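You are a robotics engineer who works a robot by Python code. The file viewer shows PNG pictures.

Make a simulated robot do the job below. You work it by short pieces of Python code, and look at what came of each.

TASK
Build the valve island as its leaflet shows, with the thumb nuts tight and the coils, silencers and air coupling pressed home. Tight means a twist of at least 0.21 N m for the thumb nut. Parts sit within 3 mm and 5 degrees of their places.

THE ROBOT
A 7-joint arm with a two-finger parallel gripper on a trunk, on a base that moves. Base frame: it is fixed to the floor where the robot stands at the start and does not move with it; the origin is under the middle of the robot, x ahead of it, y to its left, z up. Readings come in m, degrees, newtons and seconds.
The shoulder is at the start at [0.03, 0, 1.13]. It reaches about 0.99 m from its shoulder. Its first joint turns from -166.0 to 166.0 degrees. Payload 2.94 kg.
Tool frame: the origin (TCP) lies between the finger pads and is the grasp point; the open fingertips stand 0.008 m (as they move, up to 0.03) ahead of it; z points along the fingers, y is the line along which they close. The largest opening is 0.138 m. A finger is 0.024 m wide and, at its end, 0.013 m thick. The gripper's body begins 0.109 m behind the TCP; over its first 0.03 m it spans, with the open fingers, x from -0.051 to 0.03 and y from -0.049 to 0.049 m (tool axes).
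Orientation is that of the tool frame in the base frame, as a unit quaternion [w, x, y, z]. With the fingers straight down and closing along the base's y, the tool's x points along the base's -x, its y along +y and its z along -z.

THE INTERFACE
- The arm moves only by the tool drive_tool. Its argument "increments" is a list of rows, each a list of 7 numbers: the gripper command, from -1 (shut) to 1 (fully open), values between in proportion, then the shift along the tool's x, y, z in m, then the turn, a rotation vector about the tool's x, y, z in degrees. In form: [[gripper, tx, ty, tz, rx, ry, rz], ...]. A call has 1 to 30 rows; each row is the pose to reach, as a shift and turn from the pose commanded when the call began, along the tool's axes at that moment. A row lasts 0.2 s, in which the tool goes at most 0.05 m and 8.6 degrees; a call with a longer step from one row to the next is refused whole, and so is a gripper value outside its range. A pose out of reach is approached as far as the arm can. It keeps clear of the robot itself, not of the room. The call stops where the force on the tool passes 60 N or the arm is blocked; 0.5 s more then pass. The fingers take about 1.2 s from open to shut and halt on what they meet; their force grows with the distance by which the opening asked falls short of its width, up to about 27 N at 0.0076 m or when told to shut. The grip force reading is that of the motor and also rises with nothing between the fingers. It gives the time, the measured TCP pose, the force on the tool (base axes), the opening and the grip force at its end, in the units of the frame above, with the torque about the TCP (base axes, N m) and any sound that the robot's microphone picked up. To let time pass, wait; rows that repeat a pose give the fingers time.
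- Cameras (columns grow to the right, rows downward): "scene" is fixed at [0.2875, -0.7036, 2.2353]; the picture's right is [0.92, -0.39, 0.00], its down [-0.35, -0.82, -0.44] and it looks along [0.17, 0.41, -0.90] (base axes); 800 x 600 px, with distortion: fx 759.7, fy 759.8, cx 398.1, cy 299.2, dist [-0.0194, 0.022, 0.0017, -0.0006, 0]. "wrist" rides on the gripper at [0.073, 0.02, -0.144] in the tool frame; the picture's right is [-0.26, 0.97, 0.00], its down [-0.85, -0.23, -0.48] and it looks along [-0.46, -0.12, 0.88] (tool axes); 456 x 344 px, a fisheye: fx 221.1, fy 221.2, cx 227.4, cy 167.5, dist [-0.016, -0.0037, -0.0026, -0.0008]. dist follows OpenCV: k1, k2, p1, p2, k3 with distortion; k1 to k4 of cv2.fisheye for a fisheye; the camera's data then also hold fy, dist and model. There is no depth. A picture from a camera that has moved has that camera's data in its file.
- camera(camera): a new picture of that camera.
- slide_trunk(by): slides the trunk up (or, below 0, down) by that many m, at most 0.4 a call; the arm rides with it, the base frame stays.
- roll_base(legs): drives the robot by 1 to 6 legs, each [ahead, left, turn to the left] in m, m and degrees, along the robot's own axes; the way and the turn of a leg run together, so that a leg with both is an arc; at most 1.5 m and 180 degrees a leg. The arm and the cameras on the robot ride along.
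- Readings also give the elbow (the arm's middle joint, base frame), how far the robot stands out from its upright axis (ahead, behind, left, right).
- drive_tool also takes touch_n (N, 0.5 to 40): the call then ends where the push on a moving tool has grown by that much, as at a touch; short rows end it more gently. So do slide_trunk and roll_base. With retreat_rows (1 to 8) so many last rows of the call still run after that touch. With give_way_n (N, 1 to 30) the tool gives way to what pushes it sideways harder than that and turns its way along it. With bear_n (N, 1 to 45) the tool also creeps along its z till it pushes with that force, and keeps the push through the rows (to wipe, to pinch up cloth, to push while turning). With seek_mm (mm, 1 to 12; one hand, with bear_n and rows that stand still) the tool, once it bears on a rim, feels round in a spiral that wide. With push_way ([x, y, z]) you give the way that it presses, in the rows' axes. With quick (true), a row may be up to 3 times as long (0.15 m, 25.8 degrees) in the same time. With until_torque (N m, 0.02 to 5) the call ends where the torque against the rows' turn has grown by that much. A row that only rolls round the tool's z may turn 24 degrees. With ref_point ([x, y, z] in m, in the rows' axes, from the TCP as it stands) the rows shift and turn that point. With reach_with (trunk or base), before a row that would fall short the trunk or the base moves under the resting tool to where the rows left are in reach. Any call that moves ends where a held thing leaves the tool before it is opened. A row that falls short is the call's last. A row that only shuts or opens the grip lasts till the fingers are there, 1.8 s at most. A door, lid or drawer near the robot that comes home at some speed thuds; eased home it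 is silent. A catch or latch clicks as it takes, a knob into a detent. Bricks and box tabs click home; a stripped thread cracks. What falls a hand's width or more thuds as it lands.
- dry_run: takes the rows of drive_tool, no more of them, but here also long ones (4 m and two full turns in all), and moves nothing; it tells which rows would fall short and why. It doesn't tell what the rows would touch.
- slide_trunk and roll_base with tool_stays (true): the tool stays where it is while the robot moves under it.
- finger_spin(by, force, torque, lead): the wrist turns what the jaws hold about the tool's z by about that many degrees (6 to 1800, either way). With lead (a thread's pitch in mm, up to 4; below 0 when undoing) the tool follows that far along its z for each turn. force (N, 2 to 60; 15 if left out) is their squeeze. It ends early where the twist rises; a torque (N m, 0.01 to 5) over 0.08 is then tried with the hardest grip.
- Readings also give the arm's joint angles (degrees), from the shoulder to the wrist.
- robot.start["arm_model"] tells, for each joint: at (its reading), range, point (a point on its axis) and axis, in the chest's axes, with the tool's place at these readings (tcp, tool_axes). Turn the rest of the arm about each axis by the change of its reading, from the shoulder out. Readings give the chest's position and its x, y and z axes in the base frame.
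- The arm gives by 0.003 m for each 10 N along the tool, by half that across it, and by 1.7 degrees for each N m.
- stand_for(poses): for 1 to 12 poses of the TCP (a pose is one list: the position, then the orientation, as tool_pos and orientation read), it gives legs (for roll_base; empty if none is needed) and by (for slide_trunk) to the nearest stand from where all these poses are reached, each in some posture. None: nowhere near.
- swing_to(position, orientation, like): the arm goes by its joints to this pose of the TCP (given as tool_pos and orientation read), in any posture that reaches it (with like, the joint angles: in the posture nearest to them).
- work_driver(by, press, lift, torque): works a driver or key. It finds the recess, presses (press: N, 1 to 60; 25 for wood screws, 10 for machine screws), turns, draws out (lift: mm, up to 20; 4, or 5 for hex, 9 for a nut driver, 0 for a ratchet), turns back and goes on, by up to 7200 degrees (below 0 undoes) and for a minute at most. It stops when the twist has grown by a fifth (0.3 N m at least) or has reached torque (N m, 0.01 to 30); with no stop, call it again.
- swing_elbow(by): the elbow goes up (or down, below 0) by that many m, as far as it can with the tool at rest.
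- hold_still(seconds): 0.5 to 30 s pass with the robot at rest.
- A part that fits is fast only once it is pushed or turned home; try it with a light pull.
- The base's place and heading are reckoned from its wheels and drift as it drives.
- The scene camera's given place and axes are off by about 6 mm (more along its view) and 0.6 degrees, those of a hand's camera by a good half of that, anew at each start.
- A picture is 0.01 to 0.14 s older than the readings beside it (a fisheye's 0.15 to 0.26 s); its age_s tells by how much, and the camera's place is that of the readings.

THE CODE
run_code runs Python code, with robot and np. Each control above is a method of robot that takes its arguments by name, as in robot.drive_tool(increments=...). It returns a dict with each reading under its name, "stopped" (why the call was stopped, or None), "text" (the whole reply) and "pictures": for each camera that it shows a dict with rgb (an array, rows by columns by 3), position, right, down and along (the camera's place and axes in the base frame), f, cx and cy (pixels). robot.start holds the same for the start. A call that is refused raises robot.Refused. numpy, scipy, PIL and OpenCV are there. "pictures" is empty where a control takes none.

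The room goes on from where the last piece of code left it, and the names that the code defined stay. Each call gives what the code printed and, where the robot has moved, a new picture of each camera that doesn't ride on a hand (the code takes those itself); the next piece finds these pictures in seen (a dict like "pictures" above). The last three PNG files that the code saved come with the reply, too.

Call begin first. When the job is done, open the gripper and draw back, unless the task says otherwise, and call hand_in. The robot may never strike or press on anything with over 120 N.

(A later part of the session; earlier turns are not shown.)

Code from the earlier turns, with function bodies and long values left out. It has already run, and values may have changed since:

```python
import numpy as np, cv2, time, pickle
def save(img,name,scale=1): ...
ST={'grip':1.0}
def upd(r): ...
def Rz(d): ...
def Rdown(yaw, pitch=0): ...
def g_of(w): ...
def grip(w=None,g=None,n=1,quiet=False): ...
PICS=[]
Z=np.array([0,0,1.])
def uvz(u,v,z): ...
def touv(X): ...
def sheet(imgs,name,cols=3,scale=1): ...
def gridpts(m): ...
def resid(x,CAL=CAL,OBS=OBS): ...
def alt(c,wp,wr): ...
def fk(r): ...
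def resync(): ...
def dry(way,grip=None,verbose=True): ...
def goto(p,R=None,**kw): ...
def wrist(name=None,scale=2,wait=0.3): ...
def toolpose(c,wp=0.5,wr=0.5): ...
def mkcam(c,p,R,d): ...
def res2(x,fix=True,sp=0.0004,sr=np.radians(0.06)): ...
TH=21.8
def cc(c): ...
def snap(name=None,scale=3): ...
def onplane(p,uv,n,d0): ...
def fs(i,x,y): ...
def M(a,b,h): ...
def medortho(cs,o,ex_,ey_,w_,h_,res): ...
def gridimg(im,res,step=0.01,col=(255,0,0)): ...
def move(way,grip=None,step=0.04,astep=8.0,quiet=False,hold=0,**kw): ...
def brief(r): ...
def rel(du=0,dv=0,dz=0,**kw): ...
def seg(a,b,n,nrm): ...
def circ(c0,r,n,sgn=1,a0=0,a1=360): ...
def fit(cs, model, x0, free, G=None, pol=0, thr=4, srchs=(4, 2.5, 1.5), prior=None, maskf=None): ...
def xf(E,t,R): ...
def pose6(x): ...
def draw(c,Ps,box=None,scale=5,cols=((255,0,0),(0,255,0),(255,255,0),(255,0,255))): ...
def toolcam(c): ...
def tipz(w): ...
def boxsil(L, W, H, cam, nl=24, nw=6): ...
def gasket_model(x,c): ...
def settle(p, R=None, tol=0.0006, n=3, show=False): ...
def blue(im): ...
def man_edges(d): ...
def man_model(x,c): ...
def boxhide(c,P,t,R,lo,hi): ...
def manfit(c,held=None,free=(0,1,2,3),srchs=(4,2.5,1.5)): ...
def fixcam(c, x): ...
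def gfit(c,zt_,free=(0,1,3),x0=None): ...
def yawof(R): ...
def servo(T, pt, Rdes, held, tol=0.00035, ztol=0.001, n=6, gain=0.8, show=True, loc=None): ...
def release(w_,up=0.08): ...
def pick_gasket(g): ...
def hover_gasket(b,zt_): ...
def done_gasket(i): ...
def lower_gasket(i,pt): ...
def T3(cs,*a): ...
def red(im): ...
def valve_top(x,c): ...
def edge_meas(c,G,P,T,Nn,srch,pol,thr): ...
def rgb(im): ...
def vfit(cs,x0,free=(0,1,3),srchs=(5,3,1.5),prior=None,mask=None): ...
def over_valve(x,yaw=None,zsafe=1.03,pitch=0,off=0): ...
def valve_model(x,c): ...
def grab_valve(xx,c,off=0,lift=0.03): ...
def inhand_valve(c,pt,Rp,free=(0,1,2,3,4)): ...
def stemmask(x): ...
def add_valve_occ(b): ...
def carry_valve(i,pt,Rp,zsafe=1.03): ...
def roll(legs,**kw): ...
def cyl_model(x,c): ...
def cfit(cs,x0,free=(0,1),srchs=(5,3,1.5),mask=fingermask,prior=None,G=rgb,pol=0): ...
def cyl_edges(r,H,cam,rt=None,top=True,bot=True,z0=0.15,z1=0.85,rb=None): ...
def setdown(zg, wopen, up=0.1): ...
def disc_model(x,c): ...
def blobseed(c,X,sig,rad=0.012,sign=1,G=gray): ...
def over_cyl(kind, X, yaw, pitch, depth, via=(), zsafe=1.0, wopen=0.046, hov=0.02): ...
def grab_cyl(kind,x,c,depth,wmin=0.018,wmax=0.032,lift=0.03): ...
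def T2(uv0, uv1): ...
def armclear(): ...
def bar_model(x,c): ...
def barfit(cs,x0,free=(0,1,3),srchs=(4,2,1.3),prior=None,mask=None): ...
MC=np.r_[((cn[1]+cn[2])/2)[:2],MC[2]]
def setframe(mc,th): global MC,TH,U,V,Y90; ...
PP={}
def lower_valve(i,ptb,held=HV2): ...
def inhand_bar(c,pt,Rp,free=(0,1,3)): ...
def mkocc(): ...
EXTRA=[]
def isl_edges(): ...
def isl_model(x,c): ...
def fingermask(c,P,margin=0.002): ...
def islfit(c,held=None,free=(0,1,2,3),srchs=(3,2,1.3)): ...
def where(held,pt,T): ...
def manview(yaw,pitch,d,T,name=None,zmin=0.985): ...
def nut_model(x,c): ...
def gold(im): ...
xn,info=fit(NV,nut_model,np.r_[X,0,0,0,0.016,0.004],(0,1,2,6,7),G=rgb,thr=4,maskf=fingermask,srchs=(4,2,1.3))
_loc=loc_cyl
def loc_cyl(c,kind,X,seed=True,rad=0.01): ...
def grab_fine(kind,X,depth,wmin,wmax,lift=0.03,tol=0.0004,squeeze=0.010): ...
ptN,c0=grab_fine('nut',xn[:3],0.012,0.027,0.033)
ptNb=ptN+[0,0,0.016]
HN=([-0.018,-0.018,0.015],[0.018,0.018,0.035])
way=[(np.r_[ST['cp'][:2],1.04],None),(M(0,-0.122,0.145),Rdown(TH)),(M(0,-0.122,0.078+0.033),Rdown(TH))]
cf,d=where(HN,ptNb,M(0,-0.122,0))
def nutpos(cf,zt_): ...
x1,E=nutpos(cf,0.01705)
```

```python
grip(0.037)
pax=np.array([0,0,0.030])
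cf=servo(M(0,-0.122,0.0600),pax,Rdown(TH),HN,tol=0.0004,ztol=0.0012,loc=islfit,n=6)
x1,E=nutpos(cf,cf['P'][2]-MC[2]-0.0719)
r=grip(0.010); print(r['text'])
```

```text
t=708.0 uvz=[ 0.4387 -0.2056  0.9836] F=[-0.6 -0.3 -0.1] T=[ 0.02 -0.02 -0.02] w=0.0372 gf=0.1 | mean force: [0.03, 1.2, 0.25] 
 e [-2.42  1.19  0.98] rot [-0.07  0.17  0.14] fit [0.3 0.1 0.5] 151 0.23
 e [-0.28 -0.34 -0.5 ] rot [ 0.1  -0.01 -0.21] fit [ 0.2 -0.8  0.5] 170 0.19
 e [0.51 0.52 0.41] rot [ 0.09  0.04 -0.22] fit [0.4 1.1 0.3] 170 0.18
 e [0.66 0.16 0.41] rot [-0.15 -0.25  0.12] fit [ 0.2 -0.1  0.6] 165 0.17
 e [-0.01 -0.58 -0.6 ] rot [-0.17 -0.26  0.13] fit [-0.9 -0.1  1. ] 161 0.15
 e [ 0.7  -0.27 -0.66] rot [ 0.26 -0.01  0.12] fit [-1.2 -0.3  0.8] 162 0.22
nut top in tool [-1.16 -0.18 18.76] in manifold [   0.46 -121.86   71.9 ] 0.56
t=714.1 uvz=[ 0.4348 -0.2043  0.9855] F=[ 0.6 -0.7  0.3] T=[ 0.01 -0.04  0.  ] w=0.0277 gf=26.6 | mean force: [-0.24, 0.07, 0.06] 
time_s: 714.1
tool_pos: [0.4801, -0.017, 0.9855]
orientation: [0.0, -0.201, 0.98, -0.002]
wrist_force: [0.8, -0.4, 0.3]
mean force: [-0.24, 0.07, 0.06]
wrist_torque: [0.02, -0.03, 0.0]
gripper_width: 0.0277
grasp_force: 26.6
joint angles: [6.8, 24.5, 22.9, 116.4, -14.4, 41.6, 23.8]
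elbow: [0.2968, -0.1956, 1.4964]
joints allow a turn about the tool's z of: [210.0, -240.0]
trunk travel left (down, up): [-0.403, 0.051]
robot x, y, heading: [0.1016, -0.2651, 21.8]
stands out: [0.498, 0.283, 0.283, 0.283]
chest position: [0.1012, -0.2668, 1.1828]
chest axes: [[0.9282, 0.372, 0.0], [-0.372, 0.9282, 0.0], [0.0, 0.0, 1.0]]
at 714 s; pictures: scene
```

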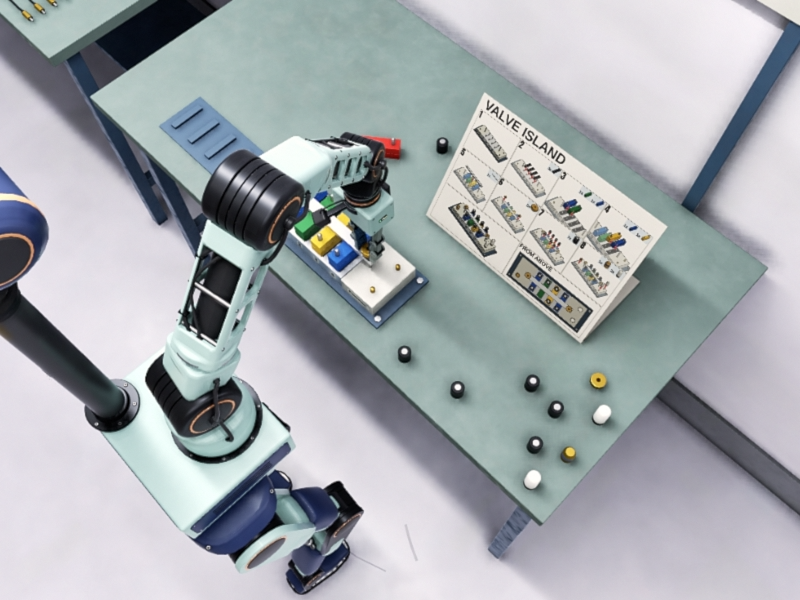

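```python
r=rel(dz=-0.004,step=0.0007,touch_n=4)
def nutheight(b,h0):
    # nut top height, taking its centre to lie on the stud's axis
    c=snap(); x,info=islfit(c,HN); cf=fixcam(c,x)
    X=M(0,b,h0); best=None
    xn_,i_=fit(cf,disc_model,np.r_[X,0,0,0,0.004],(2,6),pol=1,thr=4,srchs=(3,2,1.3))
    x2,i2=fit(cf,disc_model,np.r_[xn_[:3],0,0,0,0.004],(0,1,6),pol=1,thr=4,srchs=(2,1.3))
    ax=touv(cf['P']+cf['Rt']@pax-M(0,b,0))*1000
    print('nut top h',round((xn_[2]-MC[2])*1000,2),'side',(touv(x2[:3]-xn_[:3])*1000).round(2),'tips',ax.round(2),'yaw',round(yawof(cf['Rt'])-TH,1))
    save(draw(cf,[disc_model(xn_,cf)],box=(130,40,320,220),scale=5),'o0.png'); return xn_[2]-MC[2],cf,ax
h,cf,ax=nutheight(-0.122,0.0719)
r=upd(robot.finger_spin(by=360,force=15,lead=1.25)); brief(r); resync(); print(r['text'])
h,cf,ax=nutheight(-0.122,h)
```

```text
t=715.2 uvz=[ 0.4348 -0.2043  0.9855] F=[-0.5 -0.3 -0.3] T=[ 0.    0.   -0.02] w=0.0277 gf=27.0 | stopped in row 3: TOUCH 
nut top h 72.71 side [0.1  0.31 0.  ] tips [-0.65  0.37 60.58] yaw -0.1
t=732.2 uvz=[ 0.4383 -0.2054  0.9834] F=[ 0.6 -0.1  0.3] T=[0.03 0.03 0.02] w=0.0422 gf=0.0 | mean force: [-0.03, 0.1, 0.15] ; fingers rolled: 360.0 ; strokes: 3 
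time_s: 732.2
tool_pos: [0.4837, -0.0166, 0.9834]
orientation: [0.0, 0.98, 0.2, 0.0]
wrist_force: [0.6, 0.1, 0.3]
mean force: [-0.03, 0.1, 0.15]
wrist_torque: [0.02, 0.04, 0.02]
gripper_width: 0.0422
grasp_force: 0.0
joint angles: [-48.1, 29.9, -43.5, 116.1, 29.0, 45.1, 166.1]
elbow: [0.2199, -0.0739, 1.4833]
trunk travel left (down, up): [-0.403, 0.051]
robot x, y, heading: [0.1016, -0.2651, 21.8]
stands out: [0.545, 0.283, 0.283, 0.283]
chest position: [0.1012, -0.2669, 1.1828]
chest axes: [[0.9282, 0.372, 0.0], [-0.372, 0.9282, 0.0], [0.0, 0.0, 1.0]]
fingers rolled: 360.0
strokes: 3
nut top h 73.46 side [-0.    0.08  0.  ] tips [-1.25  0.13 59.34] yaw -180.2
at 733 s; pictures: scene, o0.png
```

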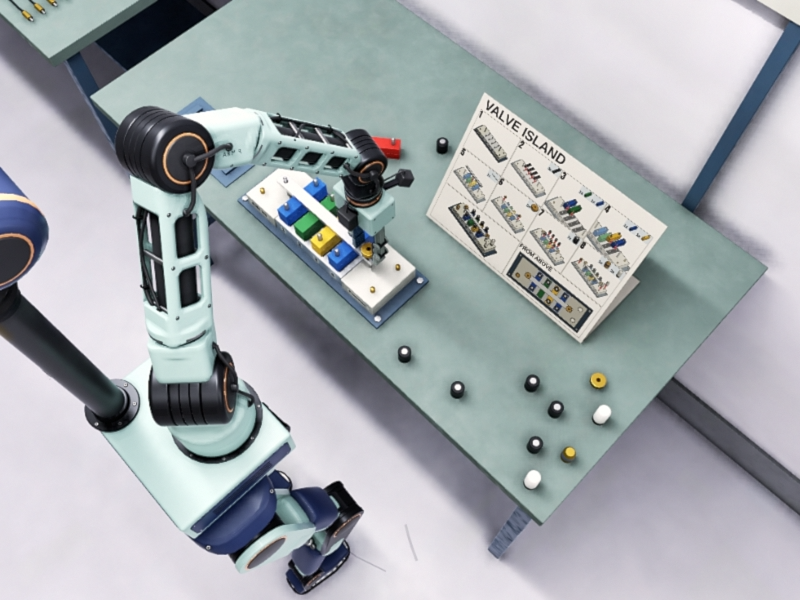

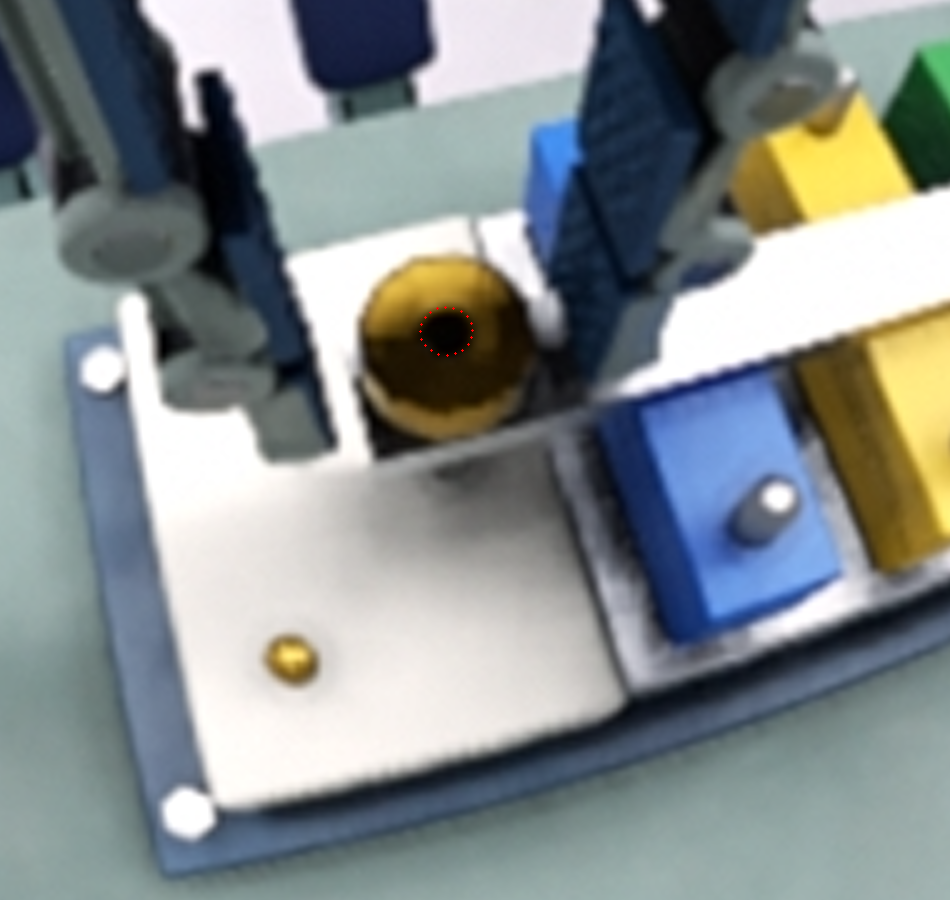

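```python
ST['grip']=g_of(0.042)
p=ST['cp'].copy()
move([(p,Rdown(TH-90)),(p,Rdown(TH))],astep=15)
cf=servo(M(0,-0.122,0.0595),pax,Rdown(TH),HN,tol=0.0006,ztol=0.0012,loc=islfit,n=4)
h,cf,ax=nutheight(-0.122,0.072)
r=grip(0.010)
r=rel(dz=0.004,step=0.0007,touch_n=4)
r=upd(robot.hold_still(seconds=0.5)); brief(r)
```

```text
t=736.2 uvz=[ 0.4388 -0.2045  0.9829] F=[-0.8 -0.3 -0.4] T=[-0.02  0.04  0.01] w=0.0422 gf=0.2 |  
 e [-0.41 -0.62  0.38] rot [-0.16 -0.06 -0.1 ] fit [ 1.  -0.6 -0.1] 165 0.23
 e [-0.38 -0.59  0.58] rot [-0.2   0.01 -0.01] fit [ 1.  -0.5  0.1] 168 0.18
 e [0.73 0.4  0.04] rot [-0.17  0.06 -0.01] fit [0.2 0.3 1. ] 168 0.18
 e [-0.17 -0.37 -0.77] rot [-0.22  0.05 -0.04] fit [-0.4  0.6  1. ] 164 0.17
nut top h 71.14 side [0.05 0.2  0.  ] tips [-0.02  0.3  60.37] yaw 0.0
t=740.8 uvz=[ 0.4368 -0.2043  0.9852] F=[-0.7 -0.1 -0.7] T=[-0.01  0.   -0.04] w=0.0275 gf=26.7 | mean force: [0.02, -0.24, -0.22] 
t=742.4 uvz=[ 0.4369 -0.2043  0.9852] F=[ 0.3 -1.4  1. ] T=[-0.03 -0.01  0.04] w=0.0275 gf=26.7 | stopped in row 5: TOUCH 
t=742.9 uvz=[ 0.4369 -0.2043  0.9852] F=[-0.2  0.6 -0.5] T=[-0.01  0.04 -0.01] w=0.0275 gf=26.8 | mean force: [-0.48, 0.2, -0.09]
at 743 s; pictures: scene, o0.png
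```

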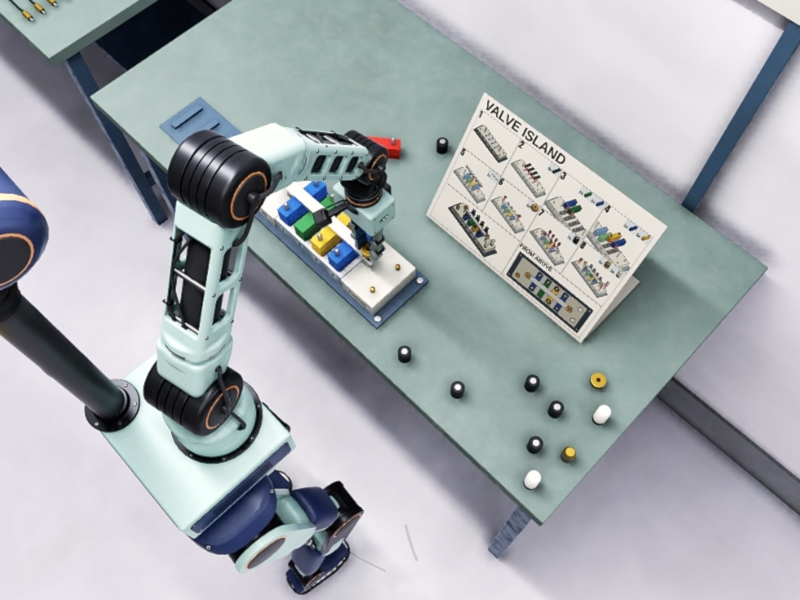

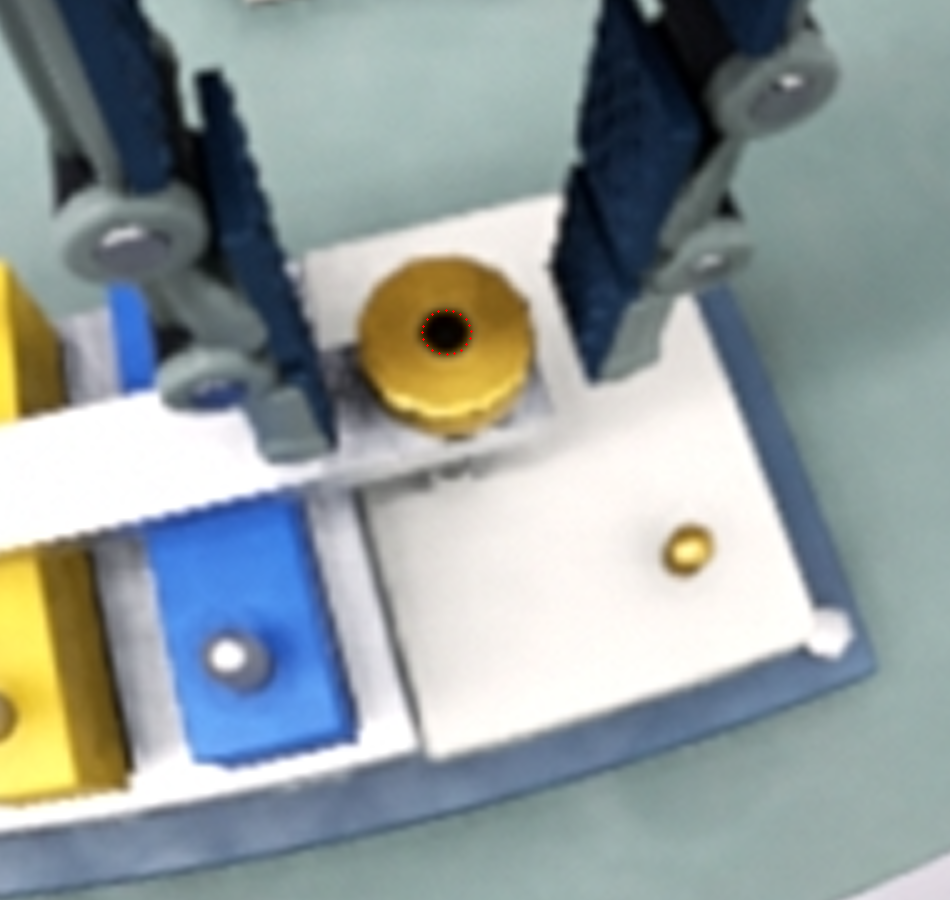

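```python
r=upd(robot.finger_spin(by=720,force=15,lead=1.25)); brief(r); resync()
def unwind(yaw_target=None):
    # turn the open hand back to yaw TH the way it came
    ST['grip']=g_of(max(ST['r']['gripper_width'],0.040)); p=ST['cp'].copy(); y=yawof(ST['cR'])
    j7=ST['r']['joint angles'][6]; d=(TH-y)%360
    # joint 7 grows with clockwise turns
    if abs(j7-d)>abs(j7-(d-360)): d-=360
    move([(p,Rdown(y+d/2)),(p,Rdown(TH))],astep=15,quiet=True); print('j7',j7,'->',ST['r']['joint angles'][6])
unwind()
h,cf,ax=nutheight(-0.122,0.069)
```

```text
t=779.2 uvz=[ 0.4388 -0.2037  0.9835] F=[-0.6 -0.1  0.4] T=[-0.01 -0.01  0.03] w=0.0421 gf=0.1 | mean force: [0.01, 0.08, -0.16] ; fingers rolled: 720.0 ; strokes: 5 
j7 165.8 -> 9.6
nut top h 68.88 side [0.03 0.24 0.  ] tips [ 0.81  0.34 57.15] yaw 0.2
at 783 s; pictures: scene, o0.png
```

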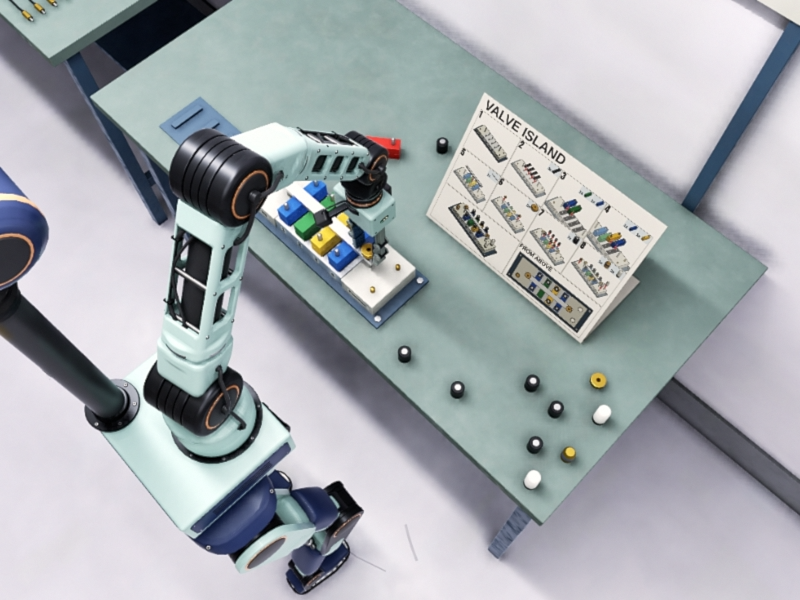

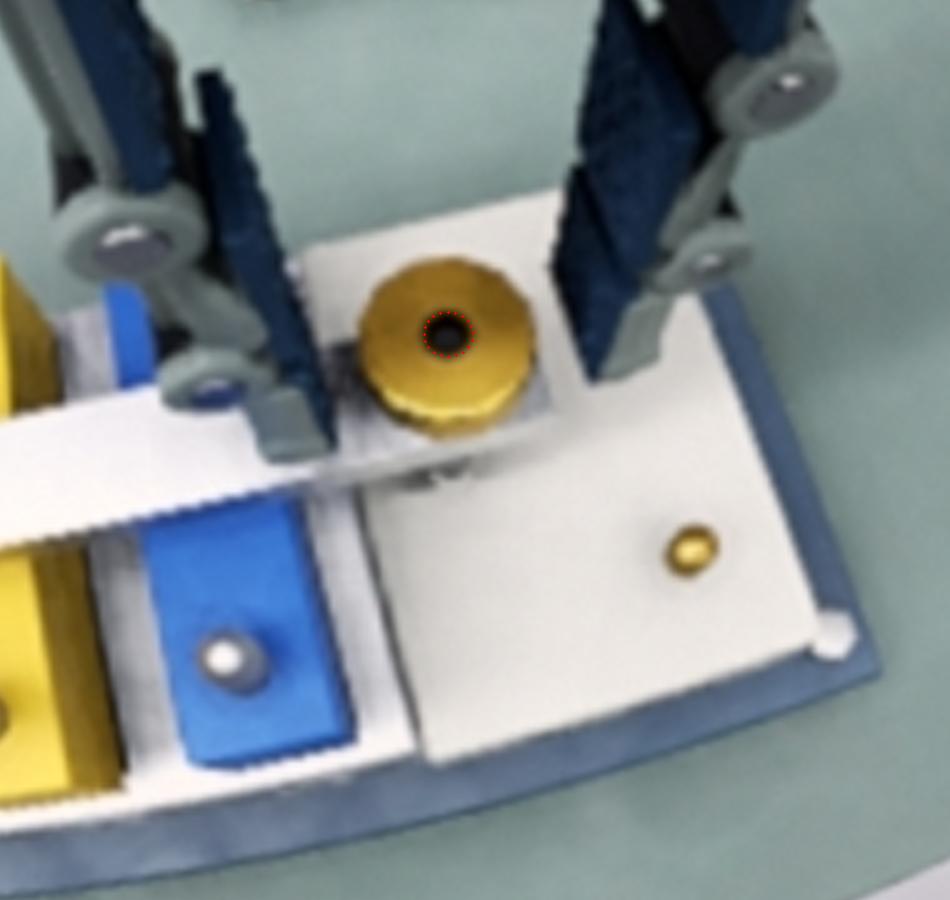

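```python
rel(dz=0.06,step=0.02,quiet=True); grip(0.052,quiet=True)
EXTRA.append(([-0.017,-0.139,0.05],[0.017,-0.105,0.072]))
X=PP['nut2'].copy(); X[2]=0.8665
way=[(uvz(0.52,-0.60,1.03),Rdown(TH)),(np.r_[X[:2],0.98],Rdown(TH)),(np.r_[X[:2],0.925],Rdown(TH))]; assert dry(way); move(way)
ptN,c0=grab_fine('nut',X,0.012,0.027,0.033)
ptNb=ptN+[0,0,0.016]
way=[(np.r_[ST['cp'][:2],0.97],None),(uvz(0.52,-0.62,1.04),None),(M(0,0.122,0.145),Rdown(TH)),(M(0,0.122,0.078+0.033),Rdown(TH))]
assert dry(way); move(way)
c=snap(); x1,info,E=loc_cyl(c,'nut',c['P']+c['Rt']@ptN,seed=False); ptN=c['Rt'].T@(x1[:3]-c['P']); print(ptN*1000); ptNb=ptN+[0,0,0.016]
cf=servo(M(0,0.122,0.0675),ptNb,Rdown(TH),HN,tol=0.0005,ztol=0.0015,loc=islfit,n=6)
save(draw(cf,[isl_model(np.r_[MC,TH,0,0],cf)],box=(110,20,340,230),scale=5),'o0.png')
```

```text
every row is in reach
t=788.7 uvz=[ 0.5833 -0.679   0.9221] F=[ 0.8  0.6 -0.9] T=[ 0.01 -0.04  0.02] w=0.0516 gf=0.1 |  
  q [-0.22  0.37  1.72]
  q [ 0.52 -0.42  0.36]
  q [-0.32  0.28 -0.4 ]
t=795.4 uvz=[ 0.582  -0.6756  0.8838] F=[-0.8  0.8 -0.8] T=[-0.03 -0.02  0.02] w=0.0294 gf=27.5 | mean force: [0.06, 0.29, 0.12] 
top in tool [-0.39 -0.14 17.55] 29 0.11
lifted [-0.51 -0.13 17.55]
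every row is in reach
t=803.0 uvz=[0.435  0.0371 1.0044] F=[ 0.5 -0.3  0. ] T=[-0.   -0.05  0.  ] w=0.0294 gf=27.1 |  
[-0.6913 -0.1531 17.5468]
 e [ 1.37  1.18 -8.33] rot [-0.25 -0.06 -0.25] fit [-0.  -0.9  0.5] 164 0.2
 e [ 0.31  0.27 -1.8 ] rot [-0.27 -0.07 -0.25] fit [0.6 0.4 0.3] 165 0.2
 e [ 0.46 -0.61 -0.11] rot [ 0.38 -0.04  0.25] fit [0.3 0.6 0.7] 164 0.21
 e [-0.3   0.09  0.11] rot [ 0.38 -0.06  0.24] fit [0.2 0.2 1.7] 165 0.2
at 807 s; pictures: scene, o1.png, o0.png
```

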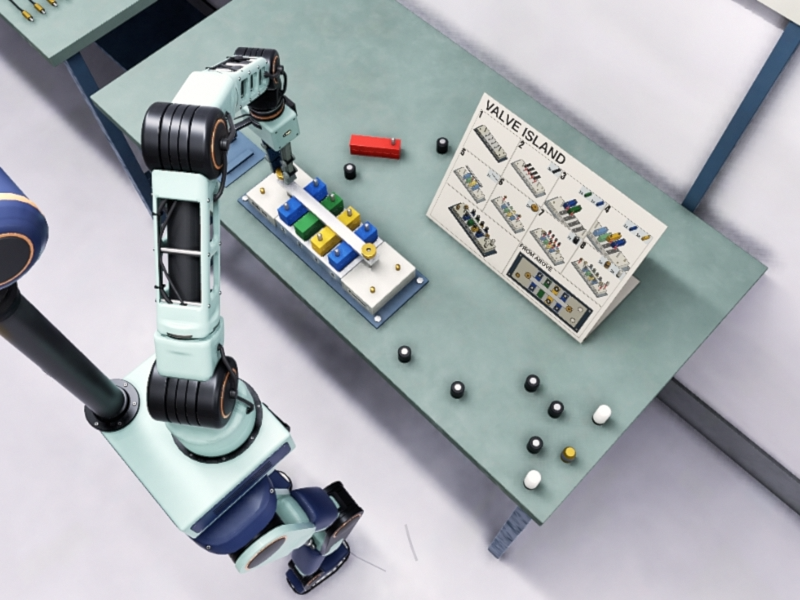

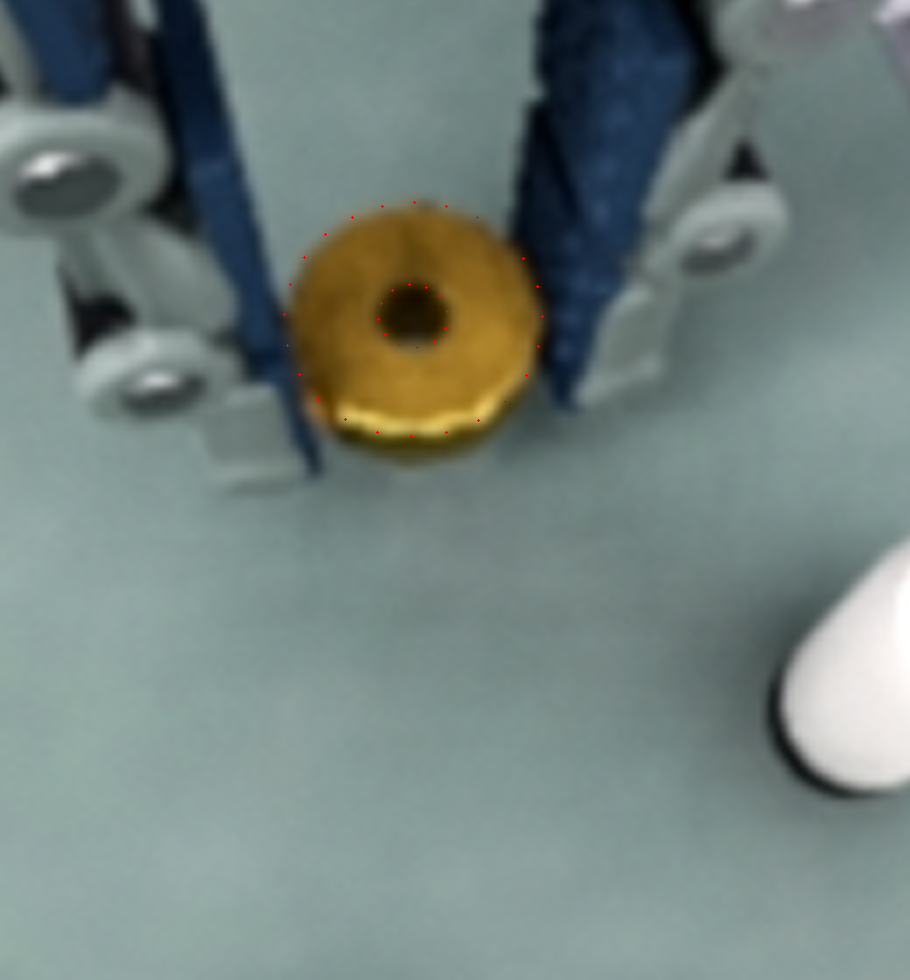

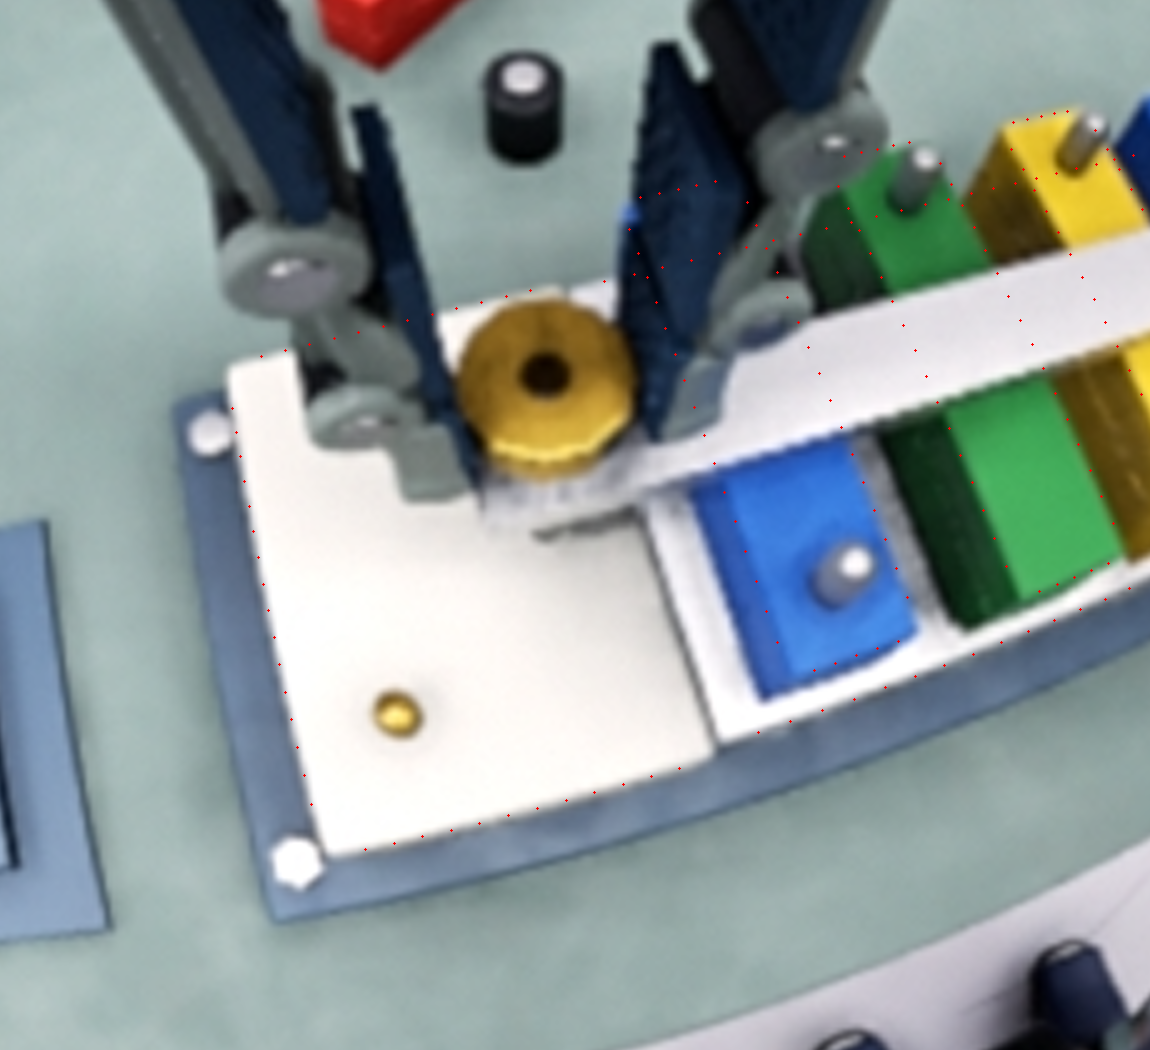

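```python
r=rel(dz=-0.016,step=0.0007,touch_n=3)
cf,d=where(HN,ptNb,M(0,0.122,0))
x1,E=nutpos(cf,ptN[2])
save(draw(cf,[E],box=(130,40,320,220),scale=5),'o0.png')
```

```text
t=811.7 uvz=[0.4366 0.0388 0.9831] F=[-0.9 -0.1  0.2] T=[0.05 0.02 0.01] w=0.0276 gf=26.7 | stopped in row 21: TOUCH 
 part-target mm [ 1.31 -0.11 55.41] yaw -0.28 F [-0.3  0.5  0.5] T [-0.03  0.    0.01] 167
nut top in tool [-0.1  -0.26 17.55] in manifold [  0.65 121.72  71.4 ] 0.18
at 812 s; pictures: scene, o0.png
```

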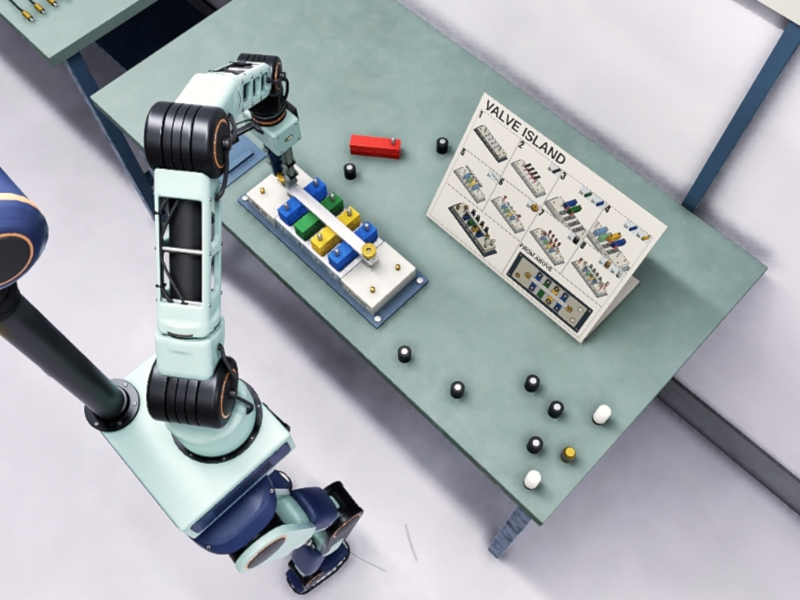

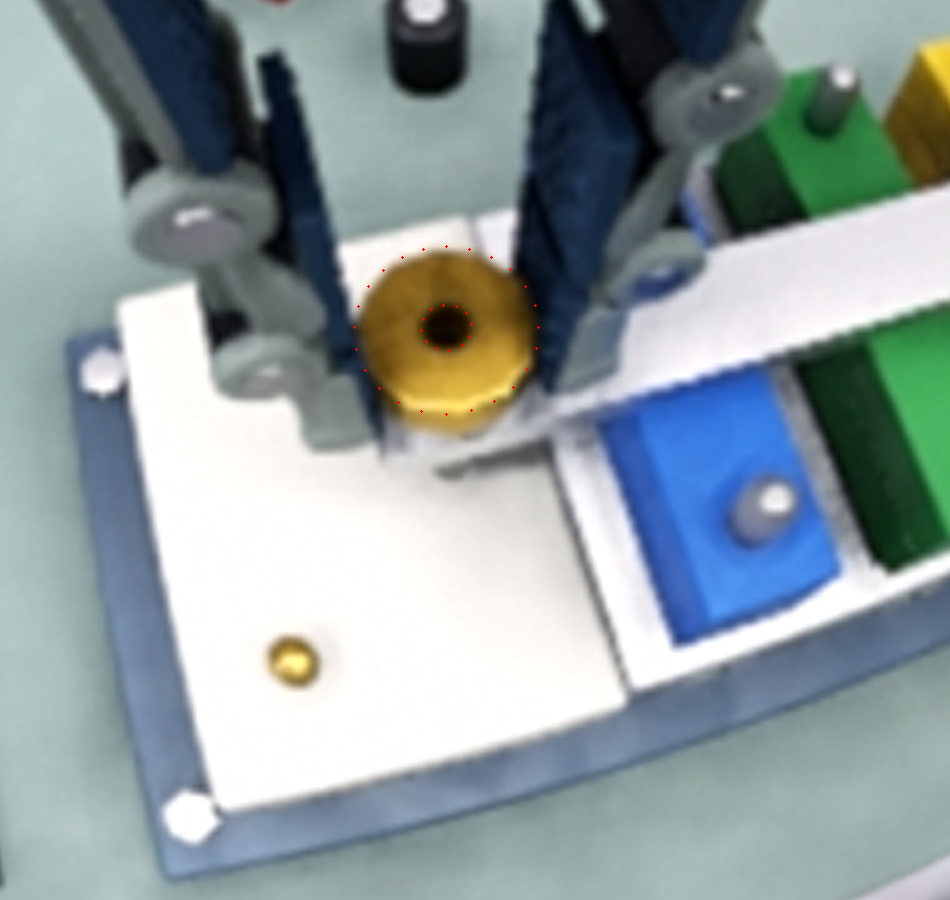

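```python
rel(-0.0005,0.0002,0,quiet=True); rel(dz=-0.003,step=0.0007,touch_n=4)
h,cf,ax=nutheight(0.122,0.0719)
r=upd(robot.finger_spin(by=1080,force=15,lead=1.25)); brief(r); resync()
unwind()
h,cf,ax=nutheight(0.122,0.069)
```

```text
t=813.8 uvz=[0.4366 0.0388 0.9831] F=[ 0.3  0.6 -0.3] T=[ 0.04 -0.02 -0.02] w=0.0276 gf=26.7 | stopped in row 5: TOUCH 
nut top h 72.97 side [-0.04 -0.12  0.  ] tips [ 0.57  0.04 59.05] yaw -0.3
t=877.4 uvz=[0.4371 0.0394 0.9806] F=[-0.2  0.1  0. ] T=[ 0.05  0.03 -0.02] w=0.042 gf=0.0 | mean force: [-0.24, -0.15, -0.04] ; fingers rolled: 1080.0 ; strokes: 8 
j7 36.1 -> 35.0
nut top h 68.88 side [0.03 0.15 0.  ] tips [ 0.32  0.24 55.38] yaw 0.1
at 878 s; pictures: scene, o0.png
```

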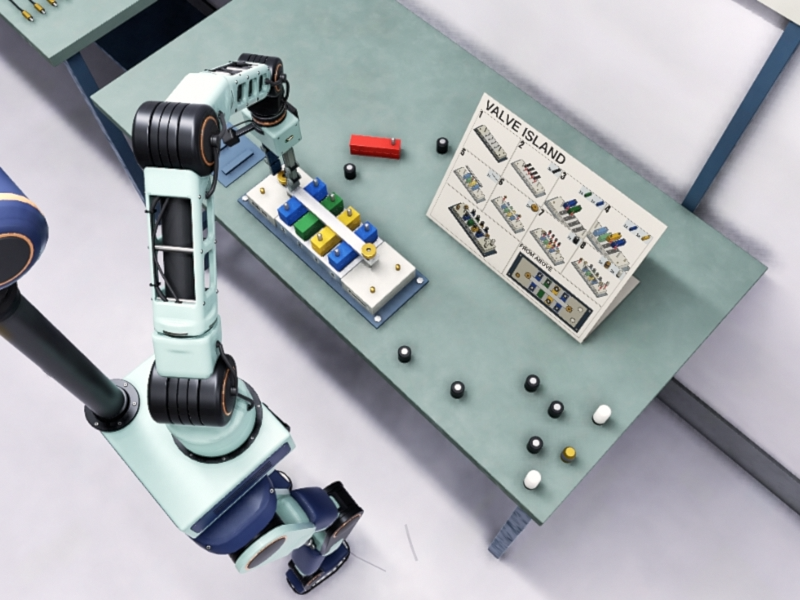

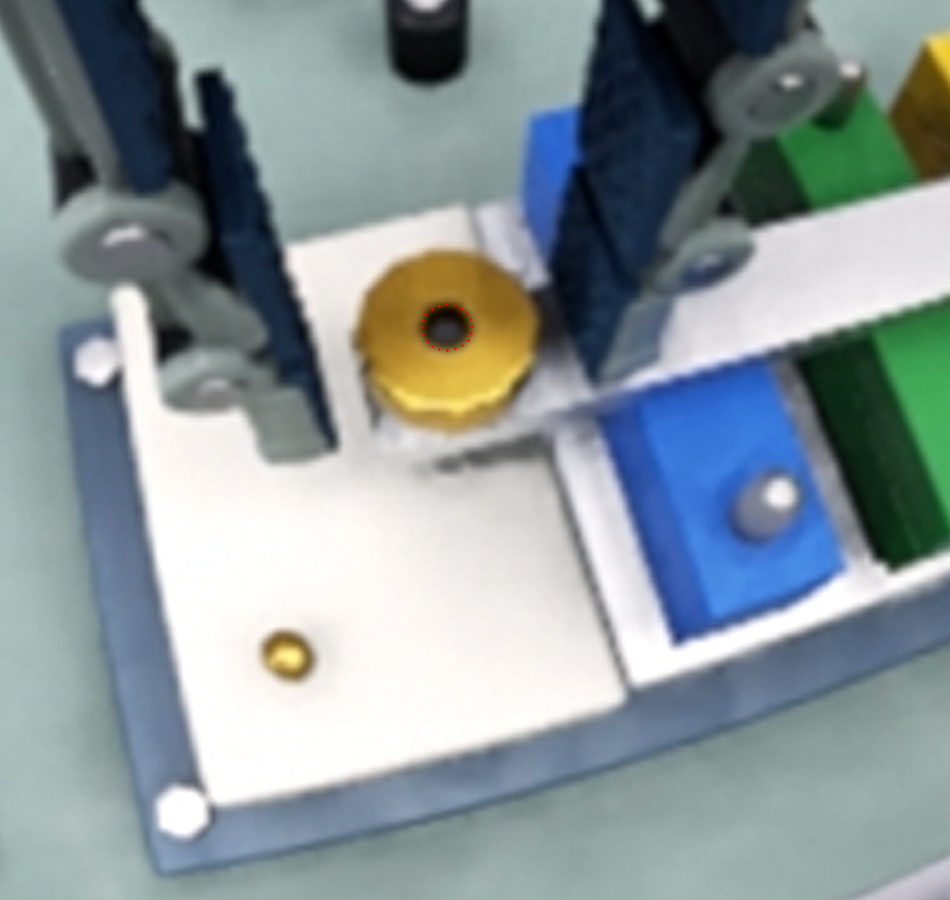

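```python
cf=servo(M(0,0.122,0.0575),pax,Rdown(TH),HN,tol=0.0006,ztol=0.0008,loc=islfit,n=4)
r=upd(robot.finger_spin(by=900,force=15,lead=1.25,torque=0.08)); brief(r); resync()
unwind()
h,cf,ax=nutheight(0.122,0.067)
```

```text
e [-0.3  -0.19  2.15] rot [ 0.07 -0.14 -0.05] fit [-0.1  0.   0.4] 164 0.23
 e [0.15 0.22 0.8 ] rot [ 0.11 -0.12 -0.06] fit [-0.1  0.8  0.3] 162 0.21
t=913.2 uvz=[0.4371 0.0398 0.9806] F=[-0.9  0.5 -0.5] T=[-0.01 -0.02 -0.01] w=0.0428 gf=0.1 | mean force: [0.17, 0.17, 0.22] ; fingers rolled: 410.0 ; strokes: 5 ; stopped: the twist at the wrist rose to the torque asked for 
j7 51.3 -> 36.4
nut top h 67.71 side [0.02 0.09 0.  ] tips [ 0.77 -0.26 56.24] yaw 0.1
at 915 s; pictures: scene, o0.png
```

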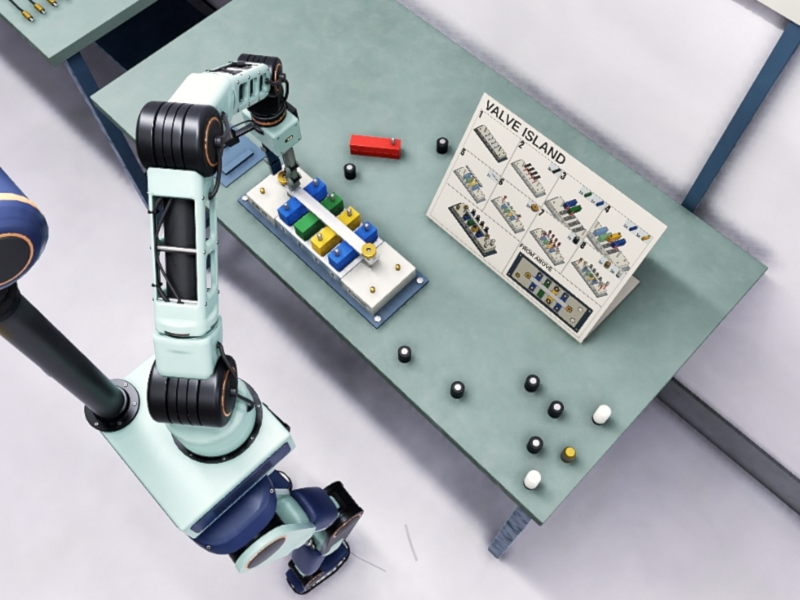

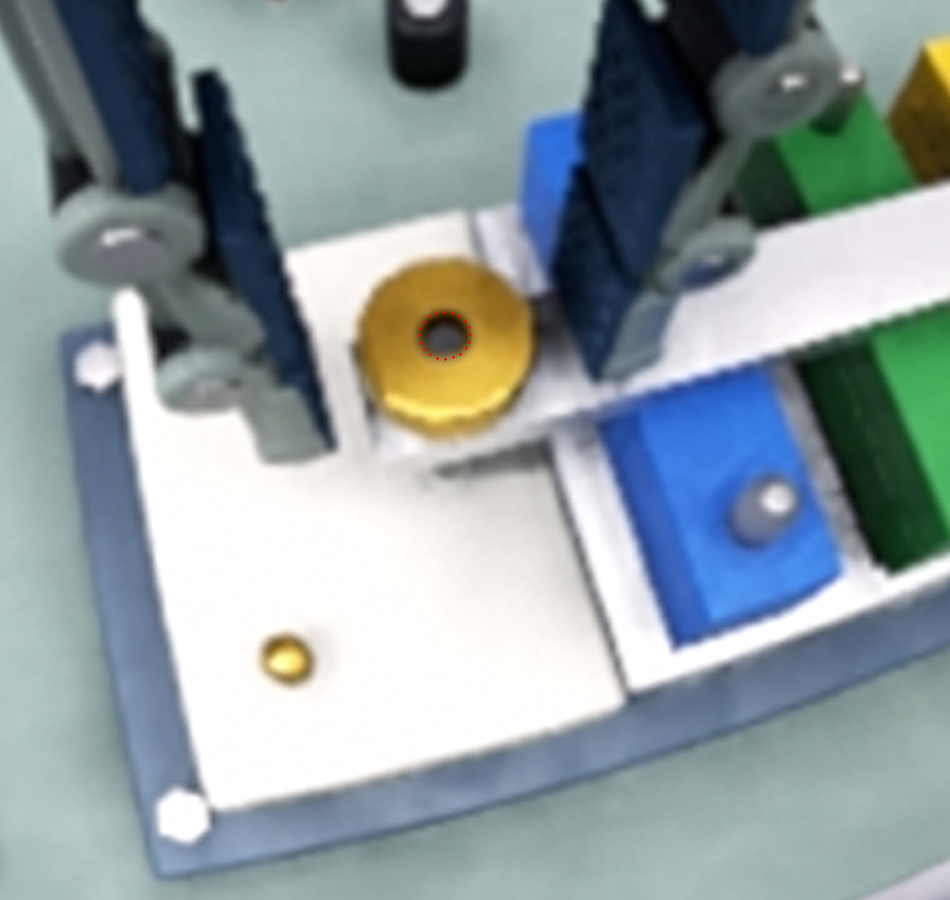

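```python
EXTRA.append(([-0.017,0.105,0.05],[0.017,0.139,0.070]))
def to_nut(b,h=0.0570):
    ST['grip']=g_of(0.043)
    way=[(np.r_[ST['cp'][:2],MC[2]+0.135],Rdown(TH)),(M(0,b,0.135),Rdown(TH)),(M(0,b,0.105),Rdown(TH))]; assert dry(way,verbose=False); move(way,quiet=True,step=0.03)
    servo(M(0,b,0.075),pax,Rdown(TH),HN,tol=0.001,ztol=0.002,loc=islfit,n=2,show=False)
    return servo(M(0,b,h),pax,Rdown(TH),HN,tol=0.0006,ztol=0.001,loc=islfit,n=5)
cf=to_nut(-0.122,0.0575)
r=upd(robot.finger_spin(by=900,force=15,lead=1.25,torque=0.08)); brief(r); resync()
unwind()
h,cf,ax=nutheight(-0.122,0.067)
```

```text
e [ -0.1    0.36 -18.03] rot [0.13 0.09 0.09] fit [-0.7 -0.6  0.2] 158 0.2
 e [ 2.48 -1.09 -3.94] rot [0.13 0.15 0.05] fit [-0.4  0.1  0.9] 163 0.17
 e [ 0.72 -0.49 -1.21] rot [0.13 0.09 0.07] fit [0.4 0.  0.7] 164 0.19
 e [-0.83 -0.54 -0.12] rot [0.12 0.1  0.05] fit [-0.2  0.   0.1] 164 0.21
 e [0.03 0.32 0.78] rot [0.12 0.11 0.04] fit [-0.3 -0.2  0.7] 163 0.22
t=947.9 uvz=[ 0.4382 -0.2043  0.9809] F=[ 0.4  0.1 -0.2] T=[ 0.03 -0.01  0.02] w=0.0428 gf=0.0 | mean force: [-0.09, -0.26, -0.08] ; fingers rolled: 245.0 ; strokes: 4 ; stopped: the twist at the wrist rose to the torque asked for 
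j7 14.0 -> 9.2
nut top h 67.81 side [0.03 0.22 0.  ] tips [-0.29  0.8  55.63] yaw -0.3
at 949 s; pictures: scene, o0.png
```

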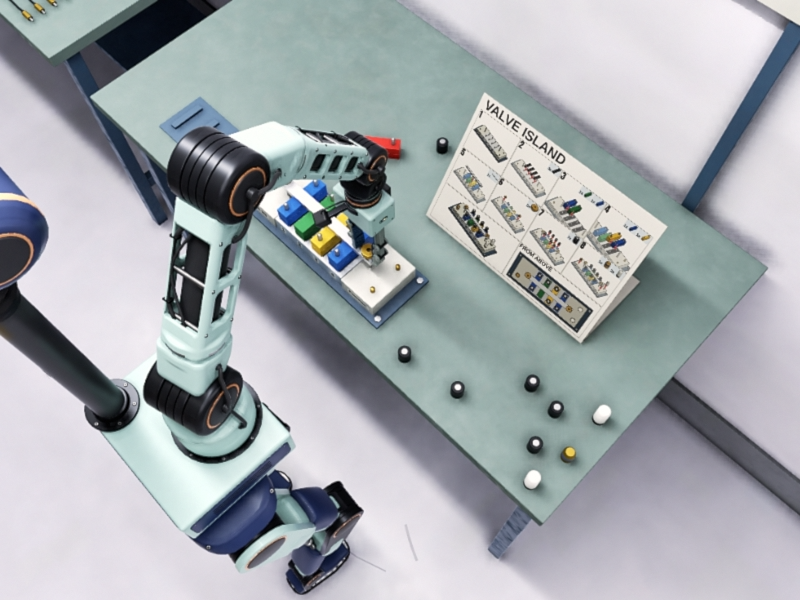

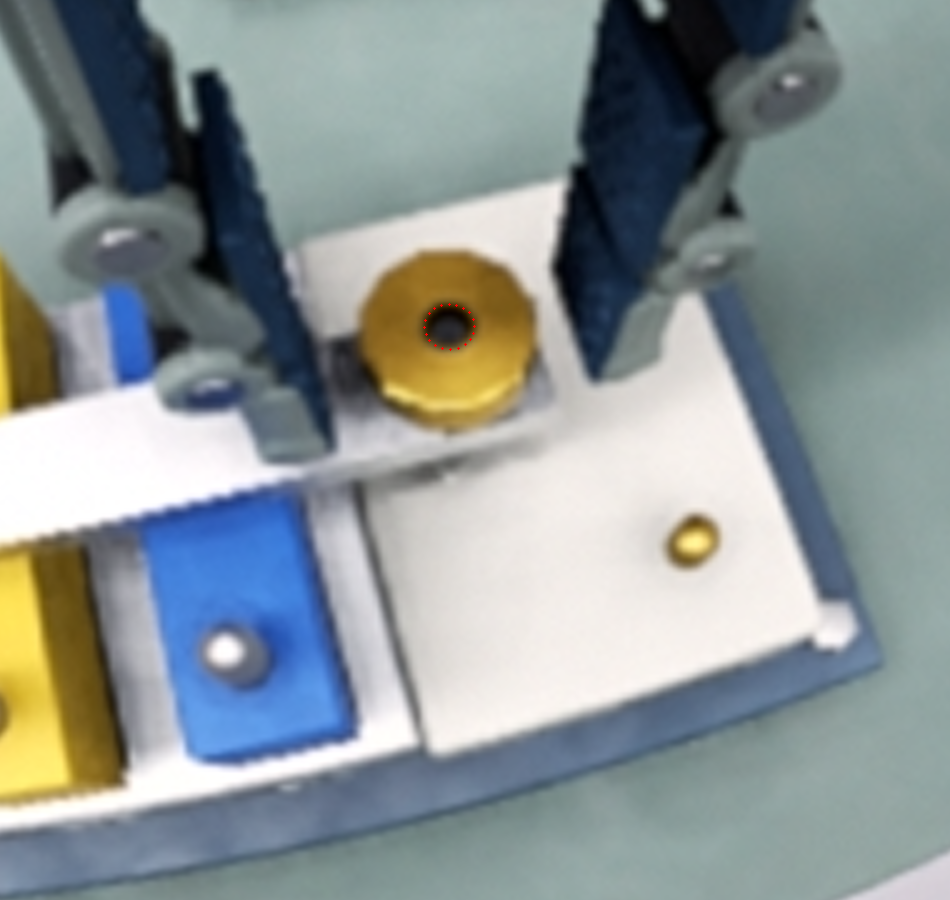

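```python
def tz(n=4):
    return float(np.mean([upd(robot.hold_still(seconds=0.5))['wrist_torque'][2] for i in range(n)]))
def tighten(target=0.30,maxdeg=90):
    t0=tz(6); r=grip(g=-1); t1=tz(3); print('free',round(t0,3),'gripped',round(t1,3))
    tot=0; t=0
    while tot<maxdeg:
        st=3 if t<0.2 else 1.5
        goto(ST['cp'],Rz(-st)@ST['cR'],quiet=True,astep=1.5); tot+=st
        t=tz(3)-t0; print(f'{tot:.1f}: Tz={t:.3f} w={ST["r"]["gripper_width"]} F={touv(np.array(ST["r"]["mean force"])).round(1)}', [l for l in ST['r']['text'].split('\n') if 'sound' in l])
        t=abs(t)
        if t>=target:
            t=abs(tz(6)-t0); print(' check',round(t,3))
            if t>=target-0.015: break
    return t,tot
t,tot=tighten(0.30,45)
```

```text
t=952.9 uvz=[ 0.4372 -0.2043  0.9808] F=[-0.7  0.1  0.2] T=[-0.01  0.    0.02] w=0.03 gf=26.5 | mean force: [0.15, -0.23, -0.12] 
free 0.0 gripped 0.037
3.0: Tz=0.010 w=0.03 F=[-0.3 -0.  -0. ] []
6.0: Tz=0.063 w=0.03 F=[0.4 2.9 0. ] []
9.0: Tz=0.047 w=0.03 F=[-0.2  0.1 -0.4] []
12.0: Tz=0.023 w=0.03 F=[-0.6 -0.2 -0.5] []
15.0: Tz=0.040 w=0.03 F=[-1.4 -1.8  0. ] []
18.0: Tz=0.053 w=0.03 F=[-1.8 -1.8 -0.1] []
21.0: Tz=0.043 w=0.03 F=[-3.9  0.7  0.4] []
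24.0: Tz=0.053 w=0.03 F=[1.5 1.8 0. ] []
27.0: Tz=0.057 w=0.03 F=[ 2.   2.3 -0.2] []
30.0: Tz=0.057 w=0.03 F=[1.8 2.1 0.6] []
33.0: Tz=0.053 w=0.03 F=[ 1.8  1.8 -0.1] []
36.0: Tz=0.073 w=0.03 F=[0.2 3.7 0.1] []
39.0: Tz=0.060 w=0.03 F=[1.2 2.4 0.2] []
42.0: Tz=0.067 w=0.03 F=[0.6 3.6 0.3] []
45.0: Tz=0.097 w=0.03 F=[-1.3  2.4  0.1] []
at 989 s; pictures: scene
```

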